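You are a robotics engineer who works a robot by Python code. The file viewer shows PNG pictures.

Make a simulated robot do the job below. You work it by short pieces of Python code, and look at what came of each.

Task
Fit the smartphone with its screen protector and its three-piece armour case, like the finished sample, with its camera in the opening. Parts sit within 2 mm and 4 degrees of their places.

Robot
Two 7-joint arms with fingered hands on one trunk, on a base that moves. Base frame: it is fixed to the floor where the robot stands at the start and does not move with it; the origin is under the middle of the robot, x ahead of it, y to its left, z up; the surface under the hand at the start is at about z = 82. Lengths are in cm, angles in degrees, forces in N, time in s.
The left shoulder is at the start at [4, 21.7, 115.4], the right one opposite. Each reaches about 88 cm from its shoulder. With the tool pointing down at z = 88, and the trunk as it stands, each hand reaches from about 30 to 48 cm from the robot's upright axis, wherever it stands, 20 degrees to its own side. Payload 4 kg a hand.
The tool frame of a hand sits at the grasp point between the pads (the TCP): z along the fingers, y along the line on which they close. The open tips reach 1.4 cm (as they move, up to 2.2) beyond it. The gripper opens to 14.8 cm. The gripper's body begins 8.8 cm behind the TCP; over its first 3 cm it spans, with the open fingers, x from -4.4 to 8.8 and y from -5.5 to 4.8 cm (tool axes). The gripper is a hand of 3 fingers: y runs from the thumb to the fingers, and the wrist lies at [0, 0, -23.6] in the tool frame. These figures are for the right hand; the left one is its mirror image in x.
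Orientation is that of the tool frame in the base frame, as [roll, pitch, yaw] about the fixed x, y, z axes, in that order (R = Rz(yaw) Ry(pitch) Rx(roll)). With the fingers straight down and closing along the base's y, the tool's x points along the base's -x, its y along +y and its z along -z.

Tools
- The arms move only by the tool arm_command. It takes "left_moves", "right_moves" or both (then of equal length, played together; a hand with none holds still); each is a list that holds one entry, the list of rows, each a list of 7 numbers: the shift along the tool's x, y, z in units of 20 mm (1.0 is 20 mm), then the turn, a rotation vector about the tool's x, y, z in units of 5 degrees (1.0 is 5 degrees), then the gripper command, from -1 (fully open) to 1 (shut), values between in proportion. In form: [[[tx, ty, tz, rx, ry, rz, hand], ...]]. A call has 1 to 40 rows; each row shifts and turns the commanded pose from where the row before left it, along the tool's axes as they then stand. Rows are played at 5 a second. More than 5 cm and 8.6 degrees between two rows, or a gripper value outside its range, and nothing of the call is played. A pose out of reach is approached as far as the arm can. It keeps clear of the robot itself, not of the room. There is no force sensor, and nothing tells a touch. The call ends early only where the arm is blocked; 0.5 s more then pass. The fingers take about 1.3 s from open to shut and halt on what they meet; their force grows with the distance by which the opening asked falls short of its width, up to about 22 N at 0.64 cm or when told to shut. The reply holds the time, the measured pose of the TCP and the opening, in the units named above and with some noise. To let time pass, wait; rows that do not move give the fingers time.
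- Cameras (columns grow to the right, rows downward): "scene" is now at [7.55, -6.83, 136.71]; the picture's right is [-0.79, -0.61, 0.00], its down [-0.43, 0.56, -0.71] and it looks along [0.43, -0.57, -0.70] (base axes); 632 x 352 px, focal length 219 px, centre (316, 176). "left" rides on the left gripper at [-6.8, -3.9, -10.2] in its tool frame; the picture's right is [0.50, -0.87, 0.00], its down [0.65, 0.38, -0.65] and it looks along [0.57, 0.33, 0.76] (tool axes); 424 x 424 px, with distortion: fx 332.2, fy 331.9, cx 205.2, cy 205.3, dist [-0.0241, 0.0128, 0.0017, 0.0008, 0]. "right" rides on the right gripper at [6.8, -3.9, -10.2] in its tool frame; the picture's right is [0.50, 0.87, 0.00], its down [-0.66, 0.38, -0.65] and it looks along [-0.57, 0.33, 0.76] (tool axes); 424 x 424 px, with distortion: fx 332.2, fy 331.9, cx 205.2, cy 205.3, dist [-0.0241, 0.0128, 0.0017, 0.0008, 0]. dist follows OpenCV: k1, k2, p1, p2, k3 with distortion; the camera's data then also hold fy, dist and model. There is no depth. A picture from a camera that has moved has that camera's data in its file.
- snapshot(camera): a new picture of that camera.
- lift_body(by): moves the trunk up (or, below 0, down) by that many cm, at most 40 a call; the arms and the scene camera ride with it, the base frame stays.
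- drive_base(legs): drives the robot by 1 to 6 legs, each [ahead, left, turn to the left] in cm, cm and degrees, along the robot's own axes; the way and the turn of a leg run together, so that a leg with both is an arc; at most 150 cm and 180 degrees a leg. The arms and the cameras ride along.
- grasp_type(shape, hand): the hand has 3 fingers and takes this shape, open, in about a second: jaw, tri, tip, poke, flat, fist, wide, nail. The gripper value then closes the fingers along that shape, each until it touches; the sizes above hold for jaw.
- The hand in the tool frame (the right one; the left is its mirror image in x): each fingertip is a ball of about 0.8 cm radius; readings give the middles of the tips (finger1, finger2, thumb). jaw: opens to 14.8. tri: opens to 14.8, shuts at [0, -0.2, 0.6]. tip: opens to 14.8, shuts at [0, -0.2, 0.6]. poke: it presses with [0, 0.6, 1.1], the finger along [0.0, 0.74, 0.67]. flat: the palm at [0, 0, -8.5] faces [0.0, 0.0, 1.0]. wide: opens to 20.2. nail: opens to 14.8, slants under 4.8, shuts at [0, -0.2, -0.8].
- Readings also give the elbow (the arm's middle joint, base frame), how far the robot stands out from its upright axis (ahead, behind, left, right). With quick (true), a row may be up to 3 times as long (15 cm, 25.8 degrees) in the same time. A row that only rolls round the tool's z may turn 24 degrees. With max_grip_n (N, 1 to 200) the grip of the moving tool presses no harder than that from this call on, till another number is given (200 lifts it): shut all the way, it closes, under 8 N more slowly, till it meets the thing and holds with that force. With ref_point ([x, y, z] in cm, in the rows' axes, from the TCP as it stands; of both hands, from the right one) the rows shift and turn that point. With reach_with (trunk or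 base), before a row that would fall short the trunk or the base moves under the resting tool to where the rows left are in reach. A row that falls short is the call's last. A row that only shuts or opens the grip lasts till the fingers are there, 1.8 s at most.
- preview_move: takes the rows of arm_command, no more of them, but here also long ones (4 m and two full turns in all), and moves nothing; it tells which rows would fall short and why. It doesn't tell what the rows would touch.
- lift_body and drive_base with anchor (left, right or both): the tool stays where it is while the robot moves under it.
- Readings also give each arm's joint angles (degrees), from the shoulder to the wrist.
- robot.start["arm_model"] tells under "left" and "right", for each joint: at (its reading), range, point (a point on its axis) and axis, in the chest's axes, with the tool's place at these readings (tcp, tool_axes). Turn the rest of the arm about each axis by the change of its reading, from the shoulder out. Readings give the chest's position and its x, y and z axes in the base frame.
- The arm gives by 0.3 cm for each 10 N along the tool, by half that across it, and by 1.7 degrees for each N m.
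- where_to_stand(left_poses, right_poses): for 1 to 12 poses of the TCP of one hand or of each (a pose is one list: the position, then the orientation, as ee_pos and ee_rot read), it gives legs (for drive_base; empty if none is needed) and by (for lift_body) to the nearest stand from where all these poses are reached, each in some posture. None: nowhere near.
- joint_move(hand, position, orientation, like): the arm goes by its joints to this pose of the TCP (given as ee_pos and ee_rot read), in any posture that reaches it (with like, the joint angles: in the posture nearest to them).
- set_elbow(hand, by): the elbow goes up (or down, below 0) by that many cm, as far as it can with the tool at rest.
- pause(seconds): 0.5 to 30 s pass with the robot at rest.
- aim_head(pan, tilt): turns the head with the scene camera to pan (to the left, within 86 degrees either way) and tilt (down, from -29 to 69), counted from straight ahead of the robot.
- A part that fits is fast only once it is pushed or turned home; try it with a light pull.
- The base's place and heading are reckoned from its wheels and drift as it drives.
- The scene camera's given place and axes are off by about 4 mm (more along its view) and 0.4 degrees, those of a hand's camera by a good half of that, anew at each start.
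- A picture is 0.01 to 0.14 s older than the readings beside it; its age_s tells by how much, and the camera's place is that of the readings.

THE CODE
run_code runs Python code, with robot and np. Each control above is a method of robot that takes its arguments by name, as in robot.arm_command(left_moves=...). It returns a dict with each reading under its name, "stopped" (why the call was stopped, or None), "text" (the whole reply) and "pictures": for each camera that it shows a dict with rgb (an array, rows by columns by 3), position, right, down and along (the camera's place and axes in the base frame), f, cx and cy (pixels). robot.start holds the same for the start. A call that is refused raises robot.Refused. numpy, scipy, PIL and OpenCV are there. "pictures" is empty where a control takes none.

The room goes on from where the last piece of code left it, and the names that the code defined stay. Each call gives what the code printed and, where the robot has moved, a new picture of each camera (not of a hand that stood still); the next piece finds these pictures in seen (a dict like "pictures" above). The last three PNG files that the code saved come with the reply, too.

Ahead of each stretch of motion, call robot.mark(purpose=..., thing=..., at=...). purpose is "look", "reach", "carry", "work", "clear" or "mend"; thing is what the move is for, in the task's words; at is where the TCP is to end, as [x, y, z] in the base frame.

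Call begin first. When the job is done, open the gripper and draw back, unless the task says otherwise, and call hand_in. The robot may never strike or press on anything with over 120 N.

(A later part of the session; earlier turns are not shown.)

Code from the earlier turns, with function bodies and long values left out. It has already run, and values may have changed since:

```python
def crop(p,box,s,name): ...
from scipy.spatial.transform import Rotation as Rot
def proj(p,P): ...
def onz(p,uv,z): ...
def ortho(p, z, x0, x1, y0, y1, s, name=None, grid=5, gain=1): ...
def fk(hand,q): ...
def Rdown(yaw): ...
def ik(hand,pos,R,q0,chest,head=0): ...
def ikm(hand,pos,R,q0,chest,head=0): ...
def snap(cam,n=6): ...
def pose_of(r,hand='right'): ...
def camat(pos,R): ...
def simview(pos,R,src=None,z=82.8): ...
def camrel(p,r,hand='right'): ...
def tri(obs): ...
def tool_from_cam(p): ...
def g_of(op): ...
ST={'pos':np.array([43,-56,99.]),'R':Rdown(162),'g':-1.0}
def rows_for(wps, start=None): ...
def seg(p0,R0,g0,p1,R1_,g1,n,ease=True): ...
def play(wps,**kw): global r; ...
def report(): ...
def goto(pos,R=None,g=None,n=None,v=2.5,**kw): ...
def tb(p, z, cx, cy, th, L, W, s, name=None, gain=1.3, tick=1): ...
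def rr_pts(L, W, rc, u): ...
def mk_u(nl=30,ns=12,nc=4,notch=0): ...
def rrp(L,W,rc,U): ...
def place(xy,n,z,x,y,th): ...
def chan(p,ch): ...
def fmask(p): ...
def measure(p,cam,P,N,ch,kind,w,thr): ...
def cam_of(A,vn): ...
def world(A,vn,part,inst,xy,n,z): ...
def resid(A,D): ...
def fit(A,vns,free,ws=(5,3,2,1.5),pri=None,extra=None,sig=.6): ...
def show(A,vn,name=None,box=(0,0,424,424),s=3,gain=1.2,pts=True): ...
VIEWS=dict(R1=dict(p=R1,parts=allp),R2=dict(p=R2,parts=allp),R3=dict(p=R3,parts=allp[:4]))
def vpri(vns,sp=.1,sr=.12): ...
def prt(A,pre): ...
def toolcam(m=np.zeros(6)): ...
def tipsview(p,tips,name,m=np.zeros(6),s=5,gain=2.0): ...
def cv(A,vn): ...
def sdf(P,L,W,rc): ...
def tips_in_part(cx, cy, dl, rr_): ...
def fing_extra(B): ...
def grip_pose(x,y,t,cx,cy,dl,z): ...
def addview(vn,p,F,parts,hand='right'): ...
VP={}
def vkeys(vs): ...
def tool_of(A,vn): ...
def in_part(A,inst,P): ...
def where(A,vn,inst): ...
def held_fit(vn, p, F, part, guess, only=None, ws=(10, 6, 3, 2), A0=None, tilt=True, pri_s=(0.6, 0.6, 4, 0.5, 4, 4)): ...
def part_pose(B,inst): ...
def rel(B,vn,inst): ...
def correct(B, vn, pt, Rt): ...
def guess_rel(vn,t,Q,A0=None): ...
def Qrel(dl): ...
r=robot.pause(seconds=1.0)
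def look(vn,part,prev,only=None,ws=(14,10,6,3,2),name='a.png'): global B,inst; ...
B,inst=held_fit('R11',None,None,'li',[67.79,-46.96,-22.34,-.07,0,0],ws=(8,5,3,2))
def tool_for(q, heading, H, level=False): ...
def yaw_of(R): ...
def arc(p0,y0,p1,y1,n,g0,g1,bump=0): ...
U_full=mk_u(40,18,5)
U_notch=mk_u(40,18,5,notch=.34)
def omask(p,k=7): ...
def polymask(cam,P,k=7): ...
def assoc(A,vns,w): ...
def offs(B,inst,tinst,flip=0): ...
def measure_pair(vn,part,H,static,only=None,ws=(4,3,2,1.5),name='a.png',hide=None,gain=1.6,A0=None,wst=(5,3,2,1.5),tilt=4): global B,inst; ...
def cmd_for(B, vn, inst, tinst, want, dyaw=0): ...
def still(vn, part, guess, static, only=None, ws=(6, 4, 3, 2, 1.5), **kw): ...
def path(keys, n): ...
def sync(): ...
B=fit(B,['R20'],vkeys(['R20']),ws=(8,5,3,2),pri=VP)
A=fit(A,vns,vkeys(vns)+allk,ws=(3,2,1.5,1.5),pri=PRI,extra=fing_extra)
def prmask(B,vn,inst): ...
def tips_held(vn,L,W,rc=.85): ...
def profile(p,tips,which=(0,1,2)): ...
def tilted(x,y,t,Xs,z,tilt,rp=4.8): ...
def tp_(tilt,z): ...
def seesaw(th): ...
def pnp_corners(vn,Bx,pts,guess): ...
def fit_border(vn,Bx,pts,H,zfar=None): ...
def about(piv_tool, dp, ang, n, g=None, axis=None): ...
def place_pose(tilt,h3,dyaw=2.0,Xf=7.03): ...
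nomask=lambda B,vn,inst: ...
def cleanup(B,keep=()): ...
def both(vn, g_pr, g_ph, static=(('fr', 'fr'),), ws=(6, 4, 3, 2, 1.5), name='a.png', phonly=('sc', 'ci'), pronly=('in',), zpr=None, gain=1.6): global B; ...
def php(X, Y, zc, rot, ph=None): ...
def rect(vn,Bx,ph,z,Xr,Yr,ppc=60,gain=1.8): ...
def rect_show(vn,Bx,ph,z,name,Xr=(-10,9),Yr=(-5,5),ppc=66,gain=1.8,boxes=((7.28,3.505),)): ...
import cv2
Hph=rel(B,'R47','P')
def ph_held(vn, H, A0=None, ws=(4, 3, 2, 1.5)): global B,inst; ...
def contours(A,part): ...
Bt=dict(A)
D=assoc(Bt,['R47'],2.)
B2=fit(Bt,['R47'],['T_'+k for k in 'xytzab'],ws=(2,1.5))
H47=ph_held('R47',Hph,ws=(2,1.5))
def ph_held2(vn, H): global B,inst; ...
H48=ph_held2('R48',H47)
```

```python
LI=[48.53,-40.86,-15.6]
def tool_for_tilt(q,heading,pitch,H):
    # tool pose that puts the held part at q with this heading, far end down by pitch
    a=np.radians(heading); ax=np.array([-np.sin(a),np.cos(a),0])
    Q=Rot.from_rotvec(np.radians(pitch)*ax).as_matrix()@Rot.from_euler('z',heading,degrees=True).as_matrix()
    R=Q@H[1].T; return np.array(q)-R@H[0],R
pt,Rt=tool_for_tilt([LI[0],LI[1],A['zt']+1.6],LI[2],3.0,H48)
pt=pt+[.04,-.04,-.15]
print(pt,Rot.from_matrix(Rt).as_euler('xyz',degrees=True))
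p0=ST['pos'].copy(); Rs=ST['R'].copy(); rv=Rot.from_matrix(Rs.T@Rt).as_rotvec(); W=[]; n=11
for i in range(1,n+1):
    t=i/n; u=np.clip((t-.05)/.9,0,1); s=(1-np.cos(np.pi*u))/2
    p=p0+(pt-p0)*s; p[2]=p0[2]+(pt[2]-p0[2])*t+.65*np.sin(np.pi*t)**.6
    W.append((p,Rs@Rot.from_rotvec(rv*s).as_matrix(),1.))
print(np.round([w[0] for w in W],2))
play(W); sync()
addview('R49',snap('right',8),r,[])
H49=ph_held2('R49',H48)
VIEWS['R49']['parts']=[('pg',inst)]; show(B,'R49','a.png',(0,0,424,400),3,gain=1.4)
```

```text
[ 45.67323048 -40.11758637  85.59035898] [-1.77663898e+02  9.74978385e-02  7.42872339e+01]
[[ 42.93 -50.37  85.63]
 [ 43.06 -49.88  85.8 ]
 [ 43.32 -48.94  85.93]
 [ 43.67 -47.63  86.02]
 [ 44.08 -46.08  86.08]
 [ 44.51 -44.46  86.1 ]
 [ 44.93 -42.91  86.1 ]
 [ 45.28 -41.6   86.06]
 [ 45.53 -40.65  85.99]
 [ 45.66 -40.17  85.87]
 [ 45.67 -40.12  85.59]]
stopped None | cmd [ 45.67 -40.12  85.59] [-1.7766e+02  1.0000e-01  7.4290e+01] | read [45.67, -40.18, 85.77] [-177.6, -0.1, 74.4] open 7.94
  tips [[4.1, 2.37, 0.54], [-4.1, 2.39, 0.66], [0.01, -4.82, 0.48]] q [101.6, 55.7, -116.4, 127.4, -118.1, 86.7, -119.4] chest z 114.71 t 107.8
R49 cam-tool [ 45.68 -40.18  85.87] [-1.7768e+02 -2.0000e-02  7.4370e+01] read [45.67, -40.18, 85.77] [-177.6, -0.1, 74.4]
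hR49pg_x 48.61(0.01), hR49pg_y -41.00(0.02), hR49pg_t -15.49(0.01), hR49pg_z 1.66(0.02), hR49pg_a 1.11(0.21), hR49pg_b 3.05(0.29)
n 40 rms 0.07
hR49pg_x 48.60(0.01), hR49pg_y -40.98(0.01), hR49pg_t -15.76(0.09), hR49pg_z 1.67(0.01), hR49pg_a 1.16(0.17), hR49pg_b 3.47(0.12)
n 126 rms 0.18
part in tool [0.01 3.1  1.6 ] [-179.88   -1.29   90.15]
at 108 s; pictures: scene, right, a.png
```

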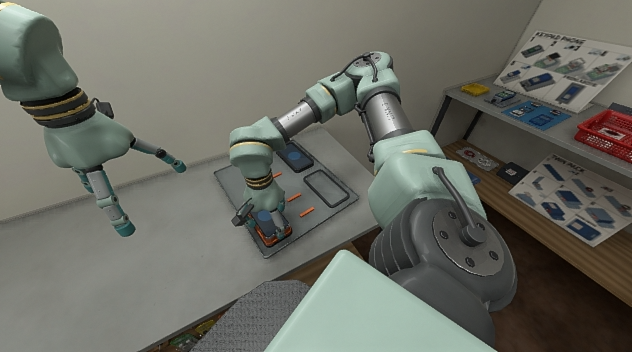

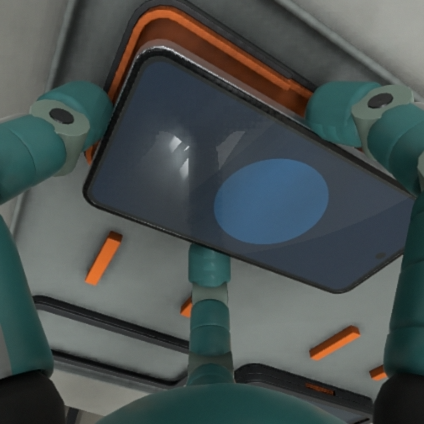

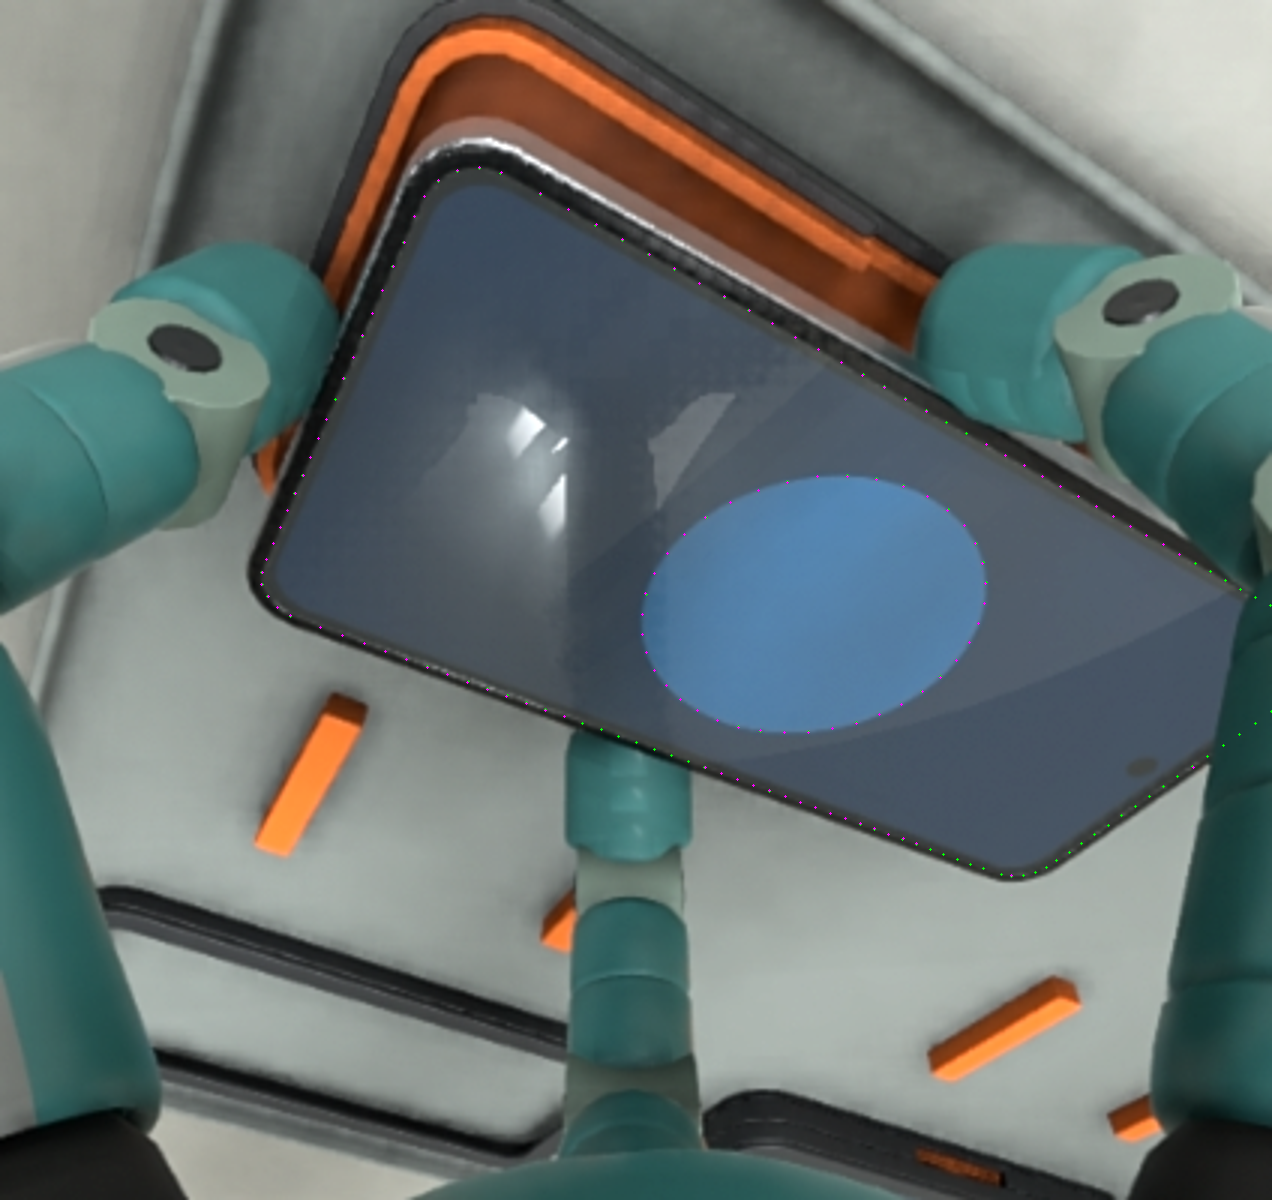

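```python
_cont2=contours
def contours(A,part):
    if part!='lj': return _cont2(A,part)
    g=lambda k:A['li_'+k]; out=[]
    def add(name,L,W,rc,U,z,ch,kind,vis,thr):
        xy,n=rrp(L,W,rc,U); out.append((name,xy,n,z,ch,kind,vis,thr))
    add('ti',g('L')-2*g('w'),g('W')-2*g('w'),g('r')-g('w'),U_notch,g('h'),'R','rise',0,8)
    add('tn',g('L'),g('W'),g('r'),U_notch,g('h'),'R','fall',0,8)
    return out
def body_mask(B,vn,inst,L,W,rc,zs,dil=3):
    cam=cam_of(B,vn); xy,n=rrp(L,W,rc,U_full); pts=np.vstack([proj(cam,world(B,vn,'',inst,xy,n,z)[0]) for z in zs])
    m=np.zeros((424,424),np.uint8); cv2.fillConvexPoly(m,cv2.convexHull(np.round(pts).astype(np.int32)),1)
    return cv2.dilate(m,np.ones((2*dil+1,2*dil+1),np.uint8))>0
def finger_mask(p):
    I=p['rgb'].astype(float); m=((I[...,1]-I[...,0])>14)&((I[...,1]-I[...,2])>-8)
    m=cv2.morphologyEx(m.astype(np.uint8),cv2.MORPH_OPEN,np.ones((3,3),np.uint8))
    m=cv2.morphologyEx(m,cv2.MORPH_CLOSE,np.ones((25,25),np.uint8))
    return cv2.dilate(m,np.ones((9,9),np.uint8))>0
def ph_vs_li(vn,H,LI,static=(('fr','fr'),('sa','sa',('bo','tn')),('sh','sh',('bo',))),name='a.png',freeL=True):
    global B,inst
    H=ph_held2(vn,H); Dh=B['_D']; V=VIEWS[vn]
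    m=body_mask(B,vn,inst,14.56,7.01,.9,(.61,1.62))|finger_mask(V['p'])
    V['hide']={k:m for k in('fr','sa','sh','lj')}; V['parts']=list(static)
    B=fit(B,[vn],vkeys([vn]),ws=(4,3,2),pri=VP)
    B.update(L_x=LI[0],L_y=LI[1],L_t=LI[2],L_z=.2); V['parts']=list(static)+[('lj','L')]
    pri=dict(VP); pri.update(L_x=(LI[0],.15),L_y=(LI[1],.15),L_t=(LI[2],.4))
    B=fit(B,[vn],vkeys([vn])+['L_x','L_y','L_t'],ws=(4,3,2,1.5),pri=pri); prt(B,vn+'_'); prt(B,'L_')
    print([(e[1],e[4],len(x),round(float(np.mean(x)),2),round(float(np.std(x)),2)) for e,x in zip(B['_D'],resid(B,B['_D']))])
    for k,v in zip('xytzab',guess_rel(vn,*H,A0=B)): B[inst+'_'+k]=v
    V['parts']+=[('pg',inst)]; B['_D']=B['_D']+Dh
    offs(B,inst,'L'); q,Q=part_pose(B,inst)
    c=np.array([[7.28,0,.61],[7.28,0,1.484],[-7.28,0,.61],[6.4,3.505,.61],[6.4,-3.505,.61],[-6.4,3.505,.61],[-6.4,-3.505,.61]])
    print('phone points in liner frame',in_part(B,'L',q+c@Q.T).round(2).tolist())
    p,R=tool_of(B,vn); print('tips',in_part(B,'L',p+np.array(V['F']['right_fingertips'])@R.T).round(2).tolist(),'true-cmd',(p-ST['pos']).round(2))
    if name: show(B,vn,name,(0,0,424,424),3,gain=1.4)
    return H
H49=ph_vs_li('R49',H49,LI)
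```

```text
hR49pg_x 48.61(0.01), hR49pg_y -41.00(0.02), hR49pg_t -15.76(0.01), hR49pg_z 1.66(0.02), hR49pg_a 1.21(0.21), hR49pg_b 3.15(0.29)
n 40 rms 0.08
hR49pg_x 48.60(0.01), hR49pg_y -40.98(0.01), hR49pg_t -15.76(0.09), hR49pg_z 1.67(0.01), hR49pg_a 1.16(0.17), hR49pg_b 3.47(0.12)
n 126 rms 0.18
part in tool [0.01 3.1  1.6 ] [-179.88   -1.29   90.15]
R49_0 0.02(0.05), R49_1 -0.10(0.02), R49_2 -0.13(0.03), R49_3 -0.03(0.06), R49_4 0.07(0.04), R49_5 0.09(0.06)
L_x 48.55(0.04), L_y -40.88(0.02), L_t -15.57(0.17), L_z 0.20(0.00)
[('fr', 'to', 32, 0.16, 0.07), ('fr', 'tn', 36, -0.03, 0.08), ('fr', 'bo', 37, 0.14, 0.08), ('fr', 'ti', 37, 0.06, 0.08), ('sa', 'tn', 31, 0.25, 0.08), ('sa', 'bo', 50, -0.13, 0.12), ('sh', 'bo', 13, -0.1, 0.19), ('lj', 'ti', 27, -0.19, 0.12), ('lj', 'tn', 27, 0.21, 0.19)]
held in target frame [ 0.13  -0.182  1.591] dyaw -0.11 | rise along X -3.67, along Y 0.10 deg
phone points in liner frame [[7.43, -0.2, 1.73], [7.49, -0.2, 2.61], [-7.1, -0.17, 2.67], [6.56, 3.31, 1.79], [6.55, -3.7, 1.78], [-6.21, 3.33, 2.61], [-6.23, -3.68, 2.6]]
tips [[-0.56, 3.91, 2.68], [-0.54, -4.29, 2.56], [-7.73, -0.19, 3.04]] true-cmd [ 0.03 -0.17  0.15]
at 108 s; pictures: a.png
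```

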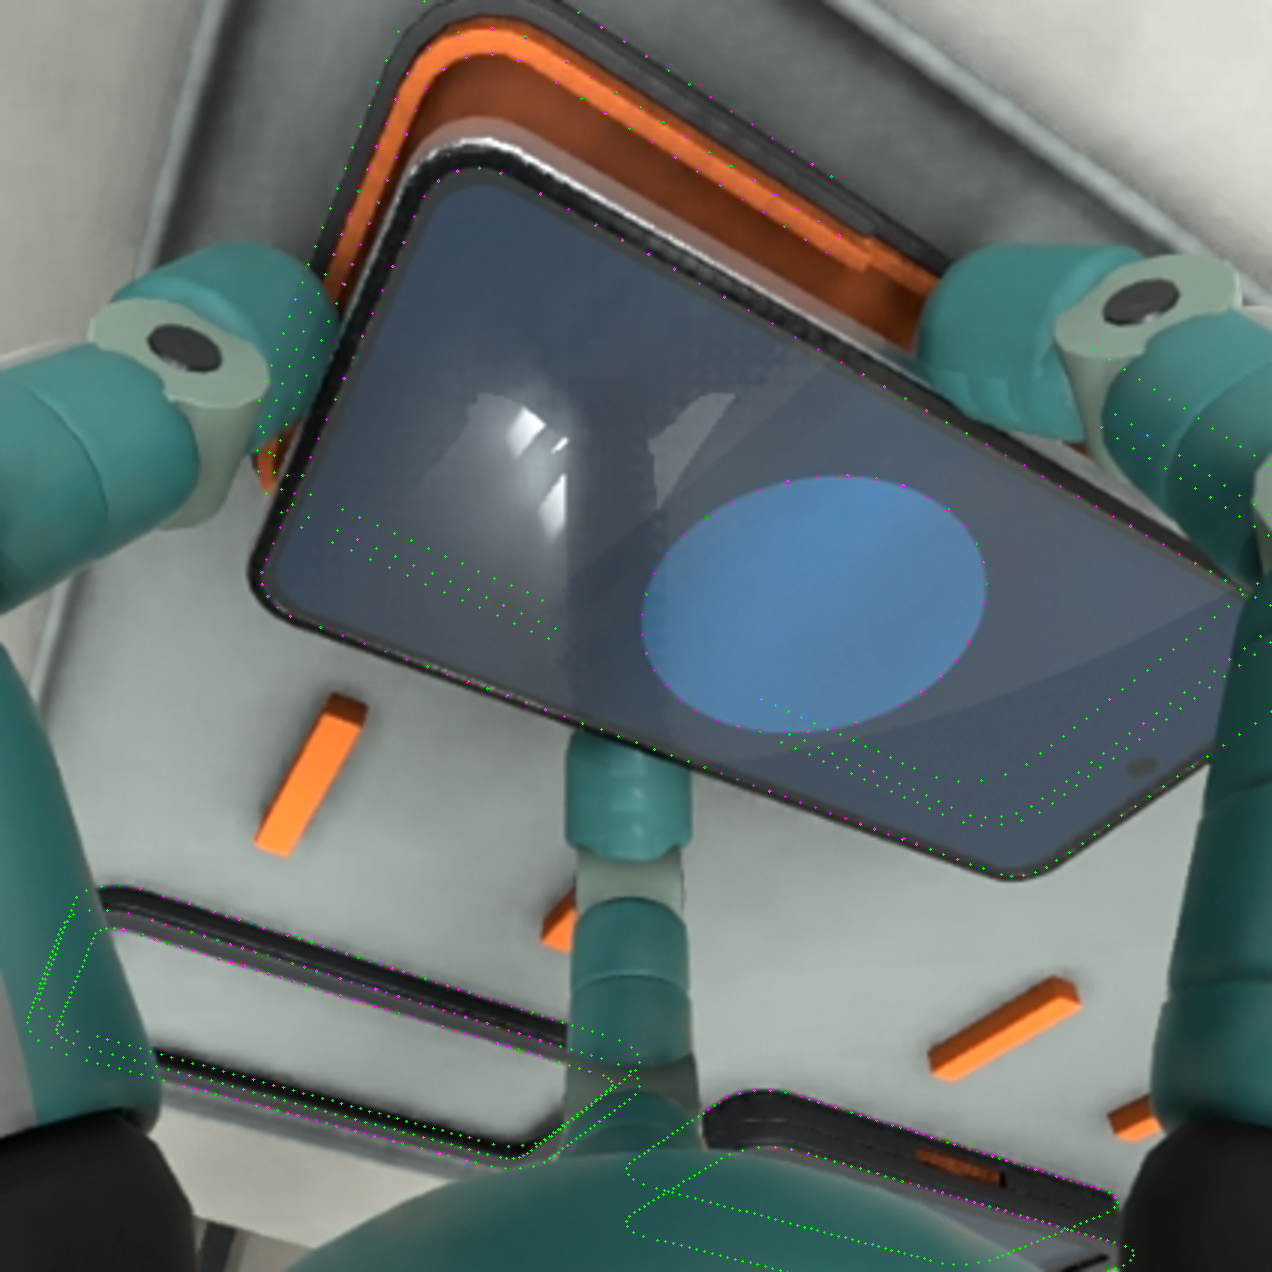

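```python
LI=[B['L_x'],B['L_y'],B['L_t']]
def cmd_tilt(B,vn,inst,tinst,pt_part,want,pitch,dyaw=0,roll=True):
    # commanded pose that brings the held part's point pt_part to 'want' (target frame) with the far end down by pitch
    q,Q=part_pose(B,inst); p,R=tool_of(B,vn); t=np.radians(B[tinst+'_t'])
    goal=np.array([B[tinst+'_x']+want[0]*np.cos(t)-want[1]*np.sin(t),B[tinst+'_y']+want[0]*np.sin(t)+want[1]*np.cos(t),B['zt']+want[2]])
    Qn=Rot.from_euler('z',B[tinst+'_t']+dyaw,degrees=True).as_matrix()@Rot.from_euler('y',pitch,degrees=True).as_matrix()
    Z=Qn@Q.T; c=q+Q@np.array(pt_part)
    return ST['pos']+(goal+Z@(p-c)-p),Z@ST['R']
pt,Rt=cmd_tilt(B,'R49',inst,'L',(7.28,0,.61),(7.15,0,1.52),5.4)
print(pt,Rot.from_matrix(Rt).as_euler('xyz',degrees=True))
goto(pt,Rt,n=4); sync()
addview('R50',snap('right',8),r,[])
H50=ph_vs_li('R50',H49,LI)
```

```text
[ 45.49837746 -39.88351287  85.68816863] [-175.93674881    0.19013092   74.40864861]
stopped None | cmd [ 45.5  -39.88  85.69] [-175.94    0.19   74.41] | read [45.57, -39.9, 85.89] [-176.0, 0.1, 74.3] open 7.94
  tips [[4.1, 2.37, 0.54], [-4.1, 2.39, 0.66], [0.01, -4.82, 0.48]] q [101.5, 55.1, -116.1, 126.3, -116.1, 87.1, -120.4] chest z 114.65 t 108.8
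R50 cam-tool [ 45.65 -39.84  85.93] [-1.7594e+02  1.0000e-01  7.4340e+01] read [45.57, -39.9, 85.89] [-176.0, 0.1, 74.3]
hR50pg_x 48.49(0.01), hR50pg_y -40.68(0.02), hR50pg_t -15.83(0.01), hR50pg_z 1.67(0.02), hR50pg_a 1.51(0.21), hR50pg_b 4.78(0.29)
n 40 rms 0.08
hR50pg_x 48.48(0.00), hR50pg_y -40.67(0.01), hR50pg_t -15.82(0.08), hR50pg_z 1.68(0.01), hR50pg_a 1.45(0.17), hR50pg_b 5.12(0.10)
n 131 rms 0.18
part in tool [0.01 3.1  1.6 ] [-179.89   -1.29   90.13]
R50_0 -0.07(0.05), R50_1 -0.14(0.02), R50_2 -0.11(0.03), R50_3 -0.07(0.06), R50_4 -0.06(0.04), R50_5 -0.01(0.06)
L_x 48.58(0.04), L_y -40.89(0.02), L_t -15.65(0.17), L_z 0.20(0.00)
[('fr', 'to', 31, 0.12, 0.08), ('fr', 'tn', 37, -0.04, 0.12), ('fr', 'bo', 37, 0.15, 0.1), ('fr', 'ti', 39, 0.08, 0.13), ('sa', 'tn', 16, 0.32, 0.06), ('sa', 'bo', 49, -0.11, 0.09), ('sh', 'bo', 14, -0.14, 0.24), ('lj', 'ti', 17, -0.12, 0.12), ('lj', 'tn', 25, 0.07, 0.18)]
held in target frame [-0.138  0.062  1.602] dyaw -0.16 | rise along X -5.26, along Y -0.04 deg
phone points in liner frame [[7.17, 0.04, 1.54], [7.25, 0.04, 2.41], [-7.33, 0.08, 2.88], [6.3, 3.55, 1.62], [6.28, -3.46, 1.63], [-6.45, 3.59, 2.79], [-6.46, -3.42, 2.8]]
tips [[-0.79, 4.15, 2.7], [-0.78, -4.05, 2.6], [-7.96, 0.07, 3.27]] true-cmd [ 0.09 -0.11  0.14]
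at 109 s; pictures: scene, right, a.png
```

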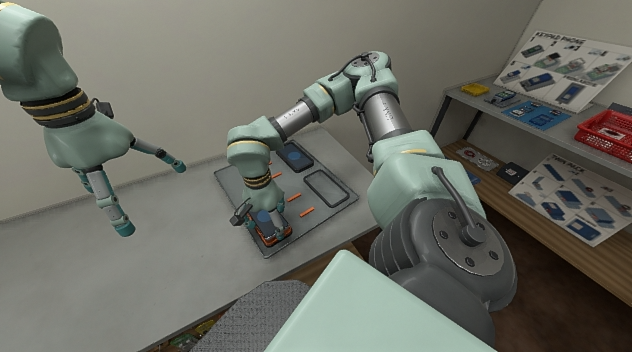

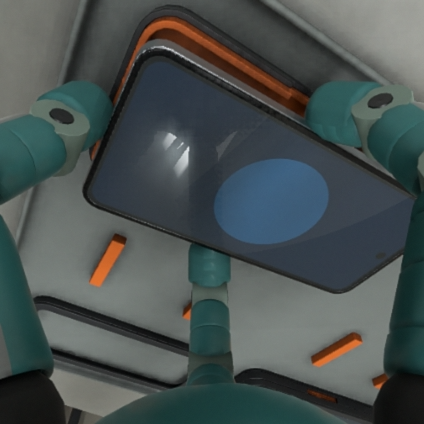

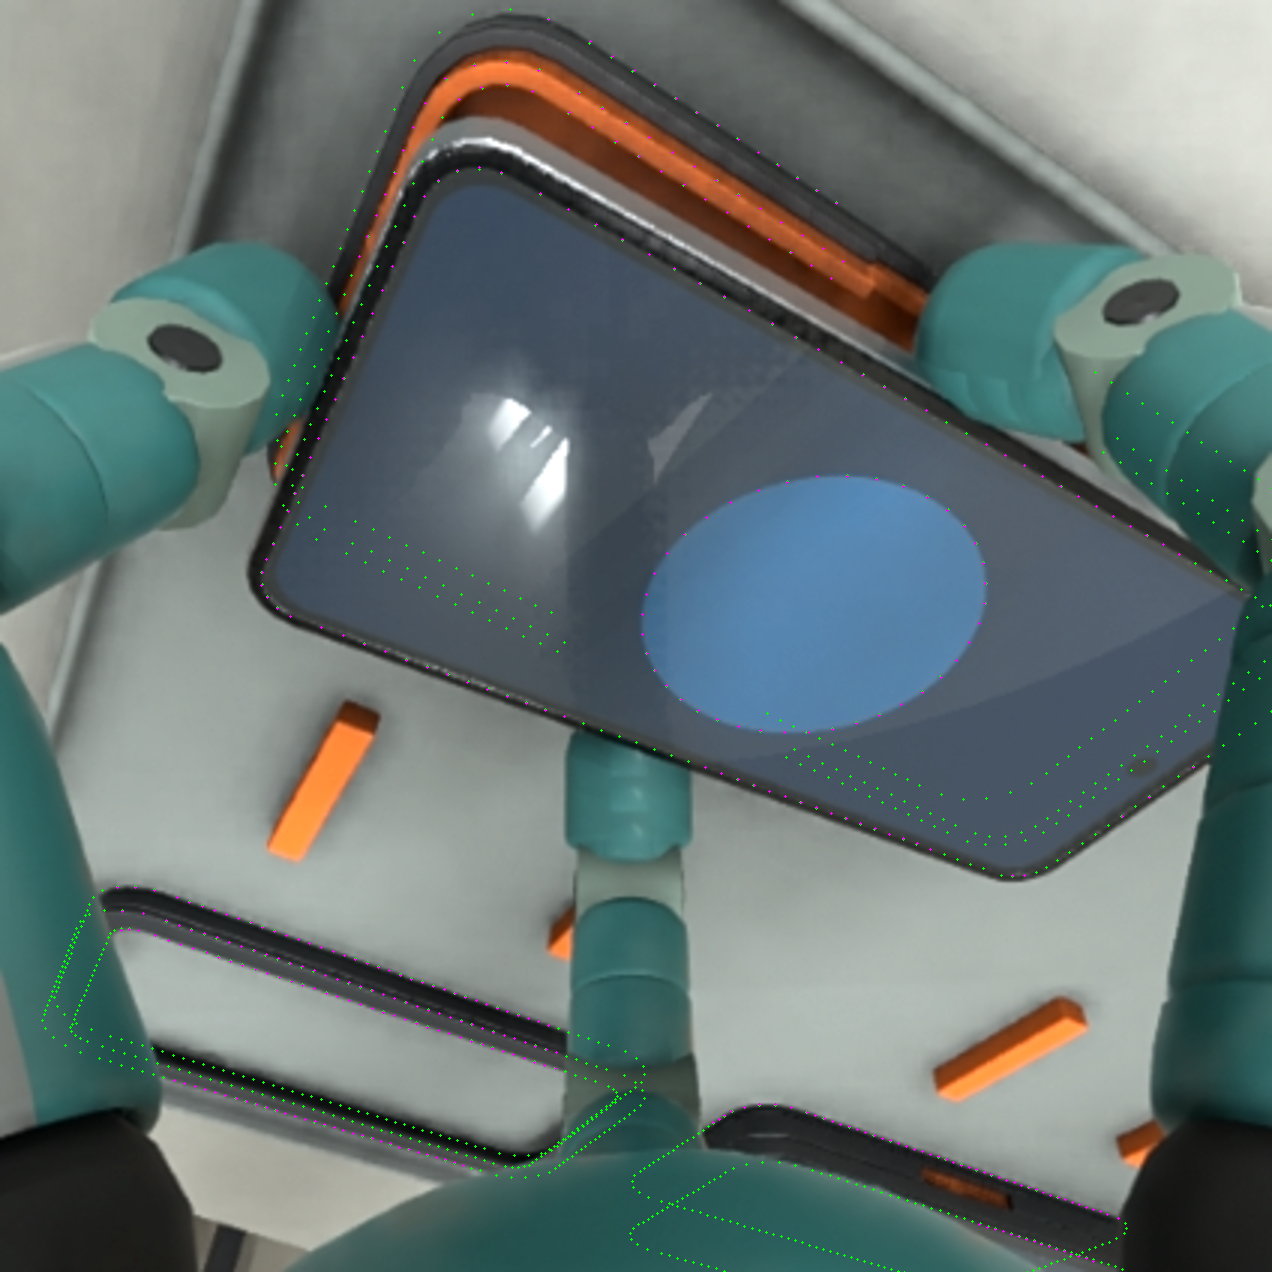

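```python
LI=[48.56,-40.885,-15.6]
pt,Rt=cmd_tilt(B,'R50',inst,'L',(7.28,0,.61),(7.17,0,1.0),5.3,roll=False)
print(pt-ST['pos'])
p0=ST['pos'].copy(); d=pt-p0
W=[(p0+d*[1,1,.12],Rt,1.),(p0+d*[1,1,.4],Rt,1.),(p0+d*[1,1,.7],Rt,1.),(pt,Rt,1.)]
play(W); sync()
addview('R51',snap('right',8),r,[])
H51=ph_vs_li('R51',H50,LI)
```

```text
[-0.0159865  -0.07042529 -0.53557195]
stopped None | cmd [ 45.48 -39.95  85.15] [-1.7591e+02  1.3000e-01  7.4570e+01] | read [45.52, -39.9, 85.29] [-176.0, 0.2, 74.3] open 8.0
  tips [[4.1, 2.37, 0.54], [-4.04, 2.46, 0.57], [0.0, -4.85, 0.55]] q [100.8, 55.1, -116.3, 126.3, -116.7, 86.5, -120.2] chest z 114.65 t 110.0
R51 cam-tool [ 45.45 -39.96  85.28] [-1.7592e+02  1.5000e-01  7.4330e+01] read [45.52, -39.9, 85.29] [-176.0, 0.2, 74.3]
hR51pg_x 48.40(0.01), hR51pg_y -40.73(0.02), hR51pg_t -15.83(0.01), hR51pg_z 1.04(0.02), hR51pg_a 1.41(0.21), hR51pg_b 4.64(0.29)
n 40 rms 0.1
hR51pg_x 48.39(0.00), hR51pg_y -40.72(0.01), hR51pg_t -15.65(0.08), hR51pg_z 1.05(0.01), hR51pg_a 1.35(0.17), hR51pg_b 4.97(0.12)
n 128 rms 0.18
part in tool [0.03 3.13 1.6 ] [-179.87   -1.11   89.95]
R51_0 0.05(0.05), R51_1 -0.09(0.02), R51_2 -0.03(0.03), R51_3 -0.07(0.06), R51_4 -0.06(0.04), R51_5 0.05(0.07)
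L_x 48.56(0.04), L_y -40.88(0.02), L_t -15.62(0.16), L_z 0.20(0.00)
[('fr', 'to', 28, 0.04, 0.06), ('fr', 'tn', 36, -0.08, 0.11), ('fr', 'bo', 36, 0.11, 0.07), ('fr', 'ti', 36, 0.05, 0.06), ('sa', 'bo', 46, -0.04, 0.11), ('sh', 'bo', 14, -0.13, 0.26), ('lj', 'ti', 17, -0.13, 0.07), ('lj', 'tn', 27, 0.08, 0.18)]
held in target frame [-0.14  -0.01   1.028] dyaw 0.03 | rise along X -5.11, along Y -0.06 deg
phone points in liner frame [[7.17, -0.01, 0.99], [7.24, -0.0, 1.86], [-7.34, -0.01, 2.28], [6.29, 3.5, 1.06], [6.29, -3.51, 1.07], [-6.46, 3.49, 2.2], [-6.46, -3.52, 2.21]]
tips [[-0.83, 4.06, 2.12], [-0.74, -4.08, 2.11], [-8.03, -0.04, 2.63]] true-cmd [ 0.03 -0.11  0.11]
at 110 s; pictures: scene, right, a.png
```

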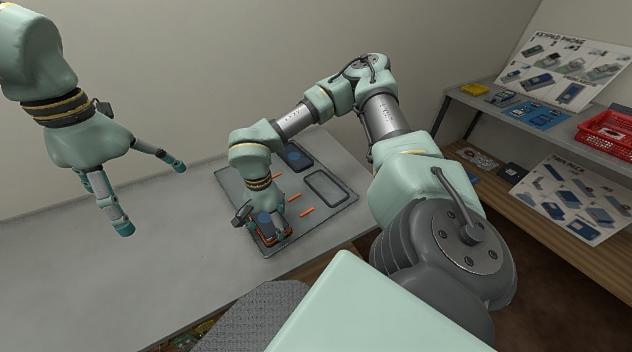

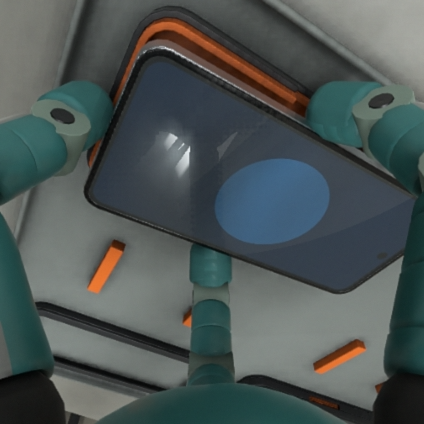

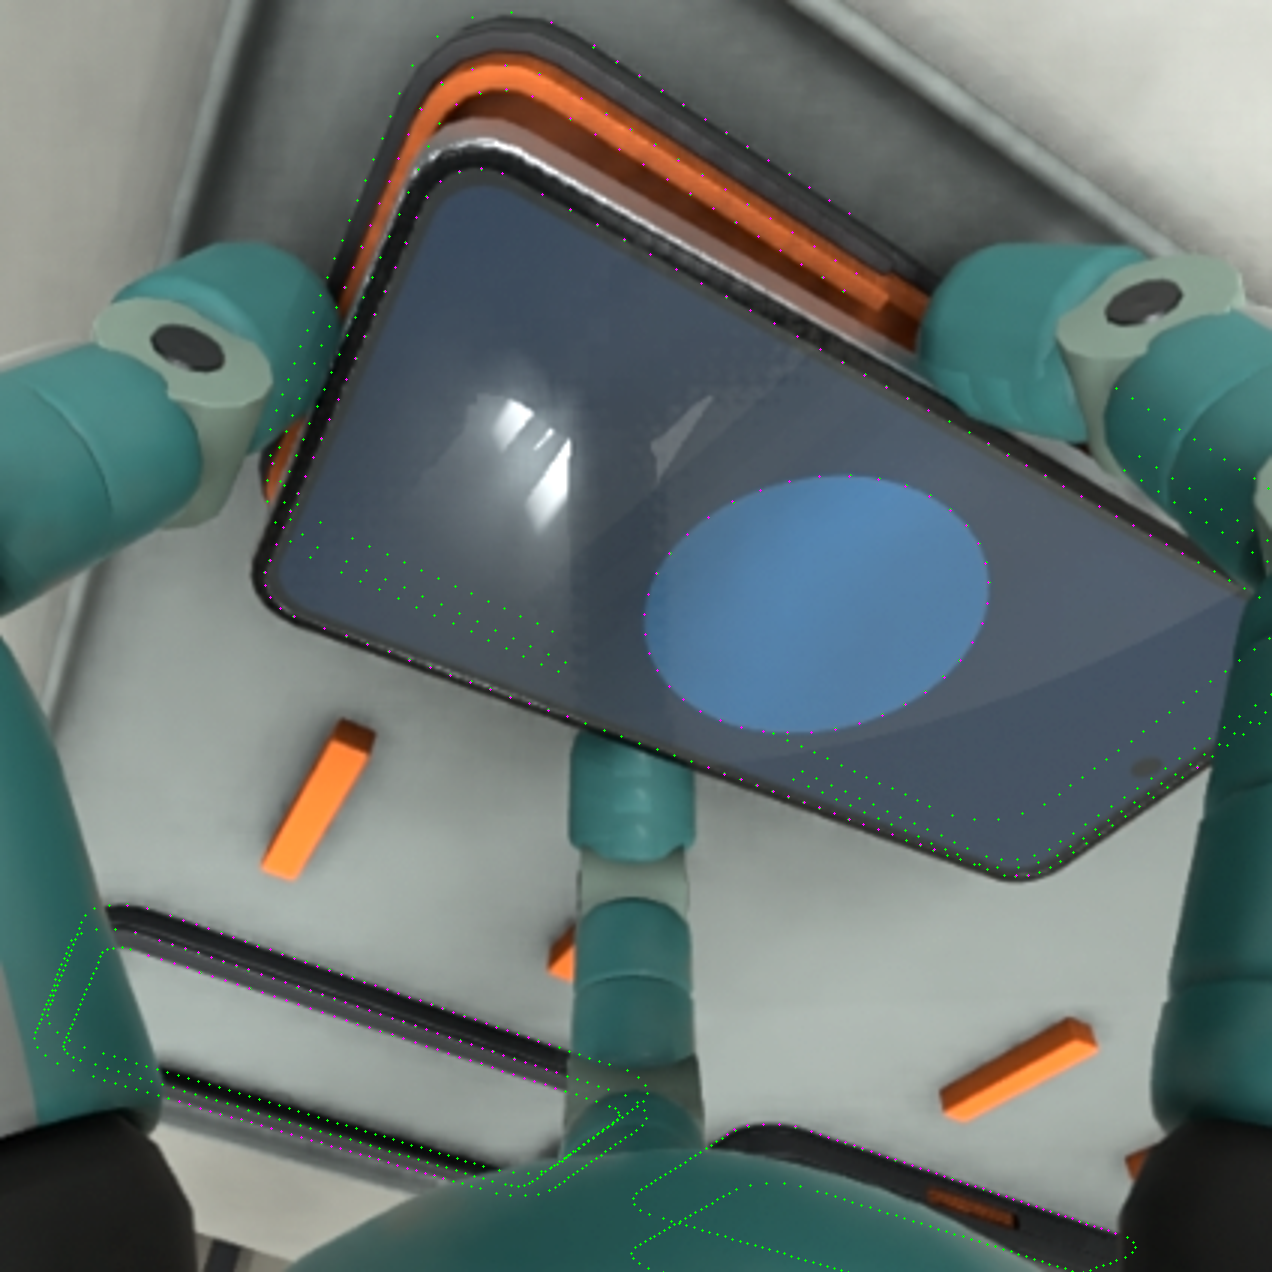

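```python
pt,Rt=cmd_tilt(B,'R51',inst,'L',(7.28,0,.61),(7.30,0,.54),5.25,roll=False)
print(pt-ST['pos'])
goto(pt,Rt,n=4); sync()
addview('R52',snap('right',8),r,[])
H52=ph_vs_li('R52',H51,LI)
```

```text
[ 0.13636168 -0.02834653 -0.42203897]
stopped None | cmd [ 45.62 -39.98  84.73] [-1.7577e+02  7.0000e-02  7.4530e+01] | read [45.71, -40.05, 84.86] [-175.8, 0.1, 74.4] open 8.01
  tips [[4.11, 2.55, 0.55], [-4.04, 2.46, 0.57], [0.0, -4.85, 0.55]] q [100.1, 55.0, -116.4, 125.7, -116.8, 86.0, -120.4] chest z 114.65 t 111.9
R52 cam-tool [ 45.61 -39.9   84.9 ] [-1.7576e+02  4.0000e-02  7.4370e+01] read [45.71, -40.05, 84.86] [-175.8, 0.1, 74.4]
hR52pg_x 48.58(0.01), hR52pg_y -40.79(0.02), hR52pg_t -15.57(0.01), hR52pg_z 0.63(0.02), hR52pg_a 1.46(0.21), hR52pg_b 4.63(0.29)
n 40 rms 0.1
hR52pg_x 48.58(0.00), hR52pg_y -40.78(0.01), hR52pg_t -15.74(0.08), hR52pg_z 0.63(0.01), hR52pg_a 1.34(0.17), hR52pg_b 4.93(0.11)
n 127 rms 0.17
part in tool [0.01 3.15 1.6 ] [-179.97   -0.88   90.12]
R52_0 0.00(0.05), R52_1 -0.19(0.02), R52_2 -0.09(0.03), R52_3 -0.08(0.06), R52_4 -0.02(0.05), R52_5 0.02(0.07)
L_x 48.60(0.05), L_y -40.89(0.02), L_t -15.49(0.16), L_z 0.20(0.00)
[('fr', 'to', 26, 0.1, 0.07), ('fr', 'tn', 35, -0.08, 0.1), ('fr', 'bo', 36, 0.12, 0.06), ('fr', 'ti', 36, 0.08, 0.06), ('sa', 'bo', 43, -0.03, 0.08), ('sh', 'bo', 14, -0.11, 0.26), ('lj', 'ti', 9, -0.14, 0.08), ('lj', 'tn', 27, 0.06, 0.18)]
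held in target frame [-0.054 -0.032  0.58 ] dyaw -0.25 | rise along X -5.08, along Y -0.07 deg
phone points in liner frame [[7.25, -0.06, 0.54], [7.33, -0.06, 1.41], [-7.25, 0.0, 1.83], [6.39, 3.44, 0.61], [6.36, -3.57, 0.63], [-6.36, 3.5, 1.75], [-6.39, -3.51, 1.76]]
tips [[-0.57, 4.08, 1.66], [-0.68, -4.07, 1.67], [-7.96, -0.02, 2.21]] true-cmd [ 0.01 -0.12  0.1 ]
at 112 s; pictures: scene, right, a.png
```

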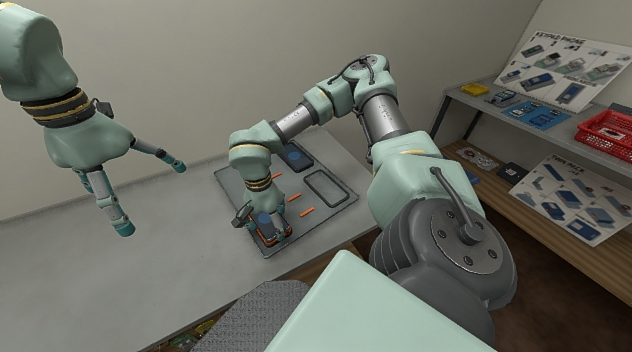

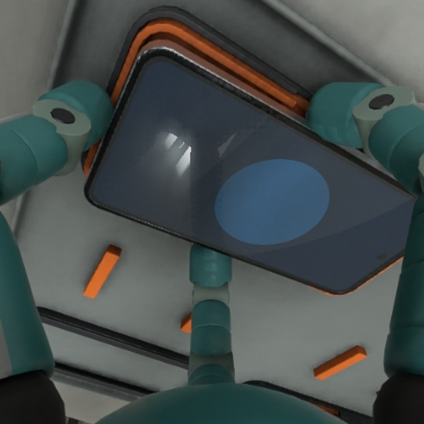

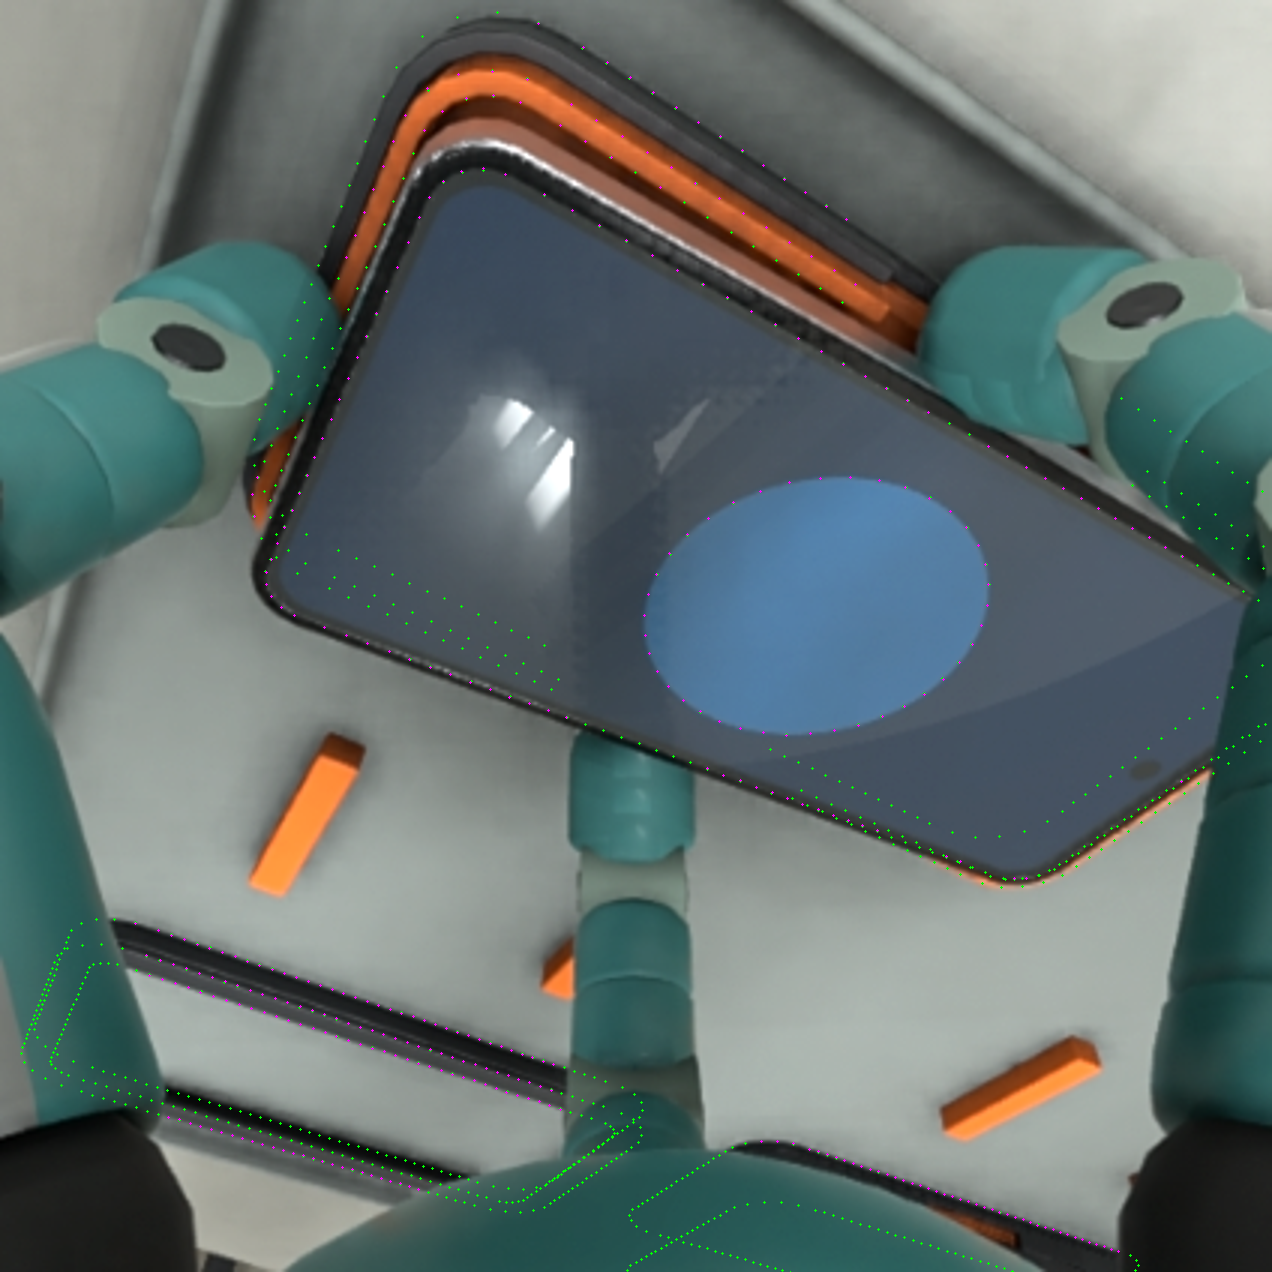

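```python
LI=[B['L_x'],B['L_y'],B['L_t']]
p0=ST['pos'].copy(); Rs=ST['R']
robot.mark(purpose='clear',thing='smartphone',at=p0.tolist())
play([(p0,Rs,g_of(8.4)),(p0,Rs,g_of(8.85)),(p0,Rs,g_of(9.3)),(p0,Rs,g_of(9.3))]); sync()
addview('R53',snap('right',8),r,[])
Bx=dict(A)
for k in vkeys(['R53']): Bx.setdefault(k,VP[k][0])
p,R=tool_of(Bx,'R53'); Hh=(R.T@(np.array([LI[0],LI[1]+.12,A['zt']-.195+.07])-p),R.T@Rot.from_euler('z',LI[2],degrees=True).as_matrix())
crop(np.clip(VIEWS['R53']['p']['rgb']*1.4,0,255).astype(np.uint8),(0,0,424,424),3,'b.png')
H53=ph_vs_li('R53',Hh,LI)
```

```text
stopped None | cmd [ 45.62 -39.98  84.73] [-1.7577e+02  7.0000e-02  7.4530e+01] | read [45.55, -40.12, 85.02] [-175.9, 0.2, 74.4] open 9.21
  tips [[4.7, 2.65, 0.62], [-4.69, 2.72, 0.63], [-0.01, -5.49, 0.56]] q [100.2, 55.1, -116.4, 125.8, -116.9, 86.0, -120.3] chest z 114.65 t 114.0
R53 cam-tool [ 45.58 -39.91  84.94] [-1.7581e+02  7.0000e-02  7.4350e+01] read [45.55, -40.12, 85.02] [-175.9, 0.2, 74.4]
hR53pg_x 48.59(0.01), hR53pg_y -40.84(0.02), hR53pg_t -15.49(0.01), hR53pg_z -0.17(0.02), hR53pg_a 0.26(0.23), hR53pg_b -0.15(0.36)
n 38 rms 0.27
hR53pg_x 48.64(0.00), hR53pg_y -40.92(0.01), hR53pg_t -15.74(0.07), hR53pg_z -0.26(0.01), hR53pg_a -0.62(0.18), hR53pg_b -0.22(0.11)
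n 157 rms 0.35
part in tool [-0.04  3.4   2.58] [179.61   4.53  90.11]
R53_0 -0.03(0.05), R53_1 -0.16(0.02), R53_2 -0.05(0.03), R53_3 -0.05(0.05), R53_4 -0.08(0.05), R53_5 0.03(0.07)
L_x 48.60(0.05), L_y -40.87(0.02), L_t -15.50(0.14), L_z 0.20(0.00)
[('fr', 'to', 28, 0.09, 0.11), ('fr', 'tn', 36, -0.06, 0.09), ('fr', 'bo', 37, 0.15, 0.07), ('fr', 'ti', 36, 0.08, 0.08), ('sa', 'bo', 43, -0.06, 0.13), ('sh', 'bo', 14, -0.08, 0.2), ('lj', 'ti', 14, -0.06, 0.08), ('lj', 'tn', 35, 0.09, 0.19)]
held in target frame [ 0.074 -0.093 -0.334] dyaw -0.23 | rise along X 0.43, along Y -0.50 deg
phone points in liner frame [[7.35, -0.12, 0.33], [7.34, -0.11, 1.2], [-7.21, -0.06, 0.22], [6.48, 3.39, 0.29], [6.45, -3.62, 0.35], [-6.32, 3.44, 0.2], [-6.34, -3.57, 0.26]]
tips [[-0.53, 4.65, 1.67], [-0.48, -4.74, 1.67], [-8.65, -0.04, 2.32]] true-cmd [-0.05 -0.09  0.17]
at 114 s; pictures: scene, right, b.png, a.png
```

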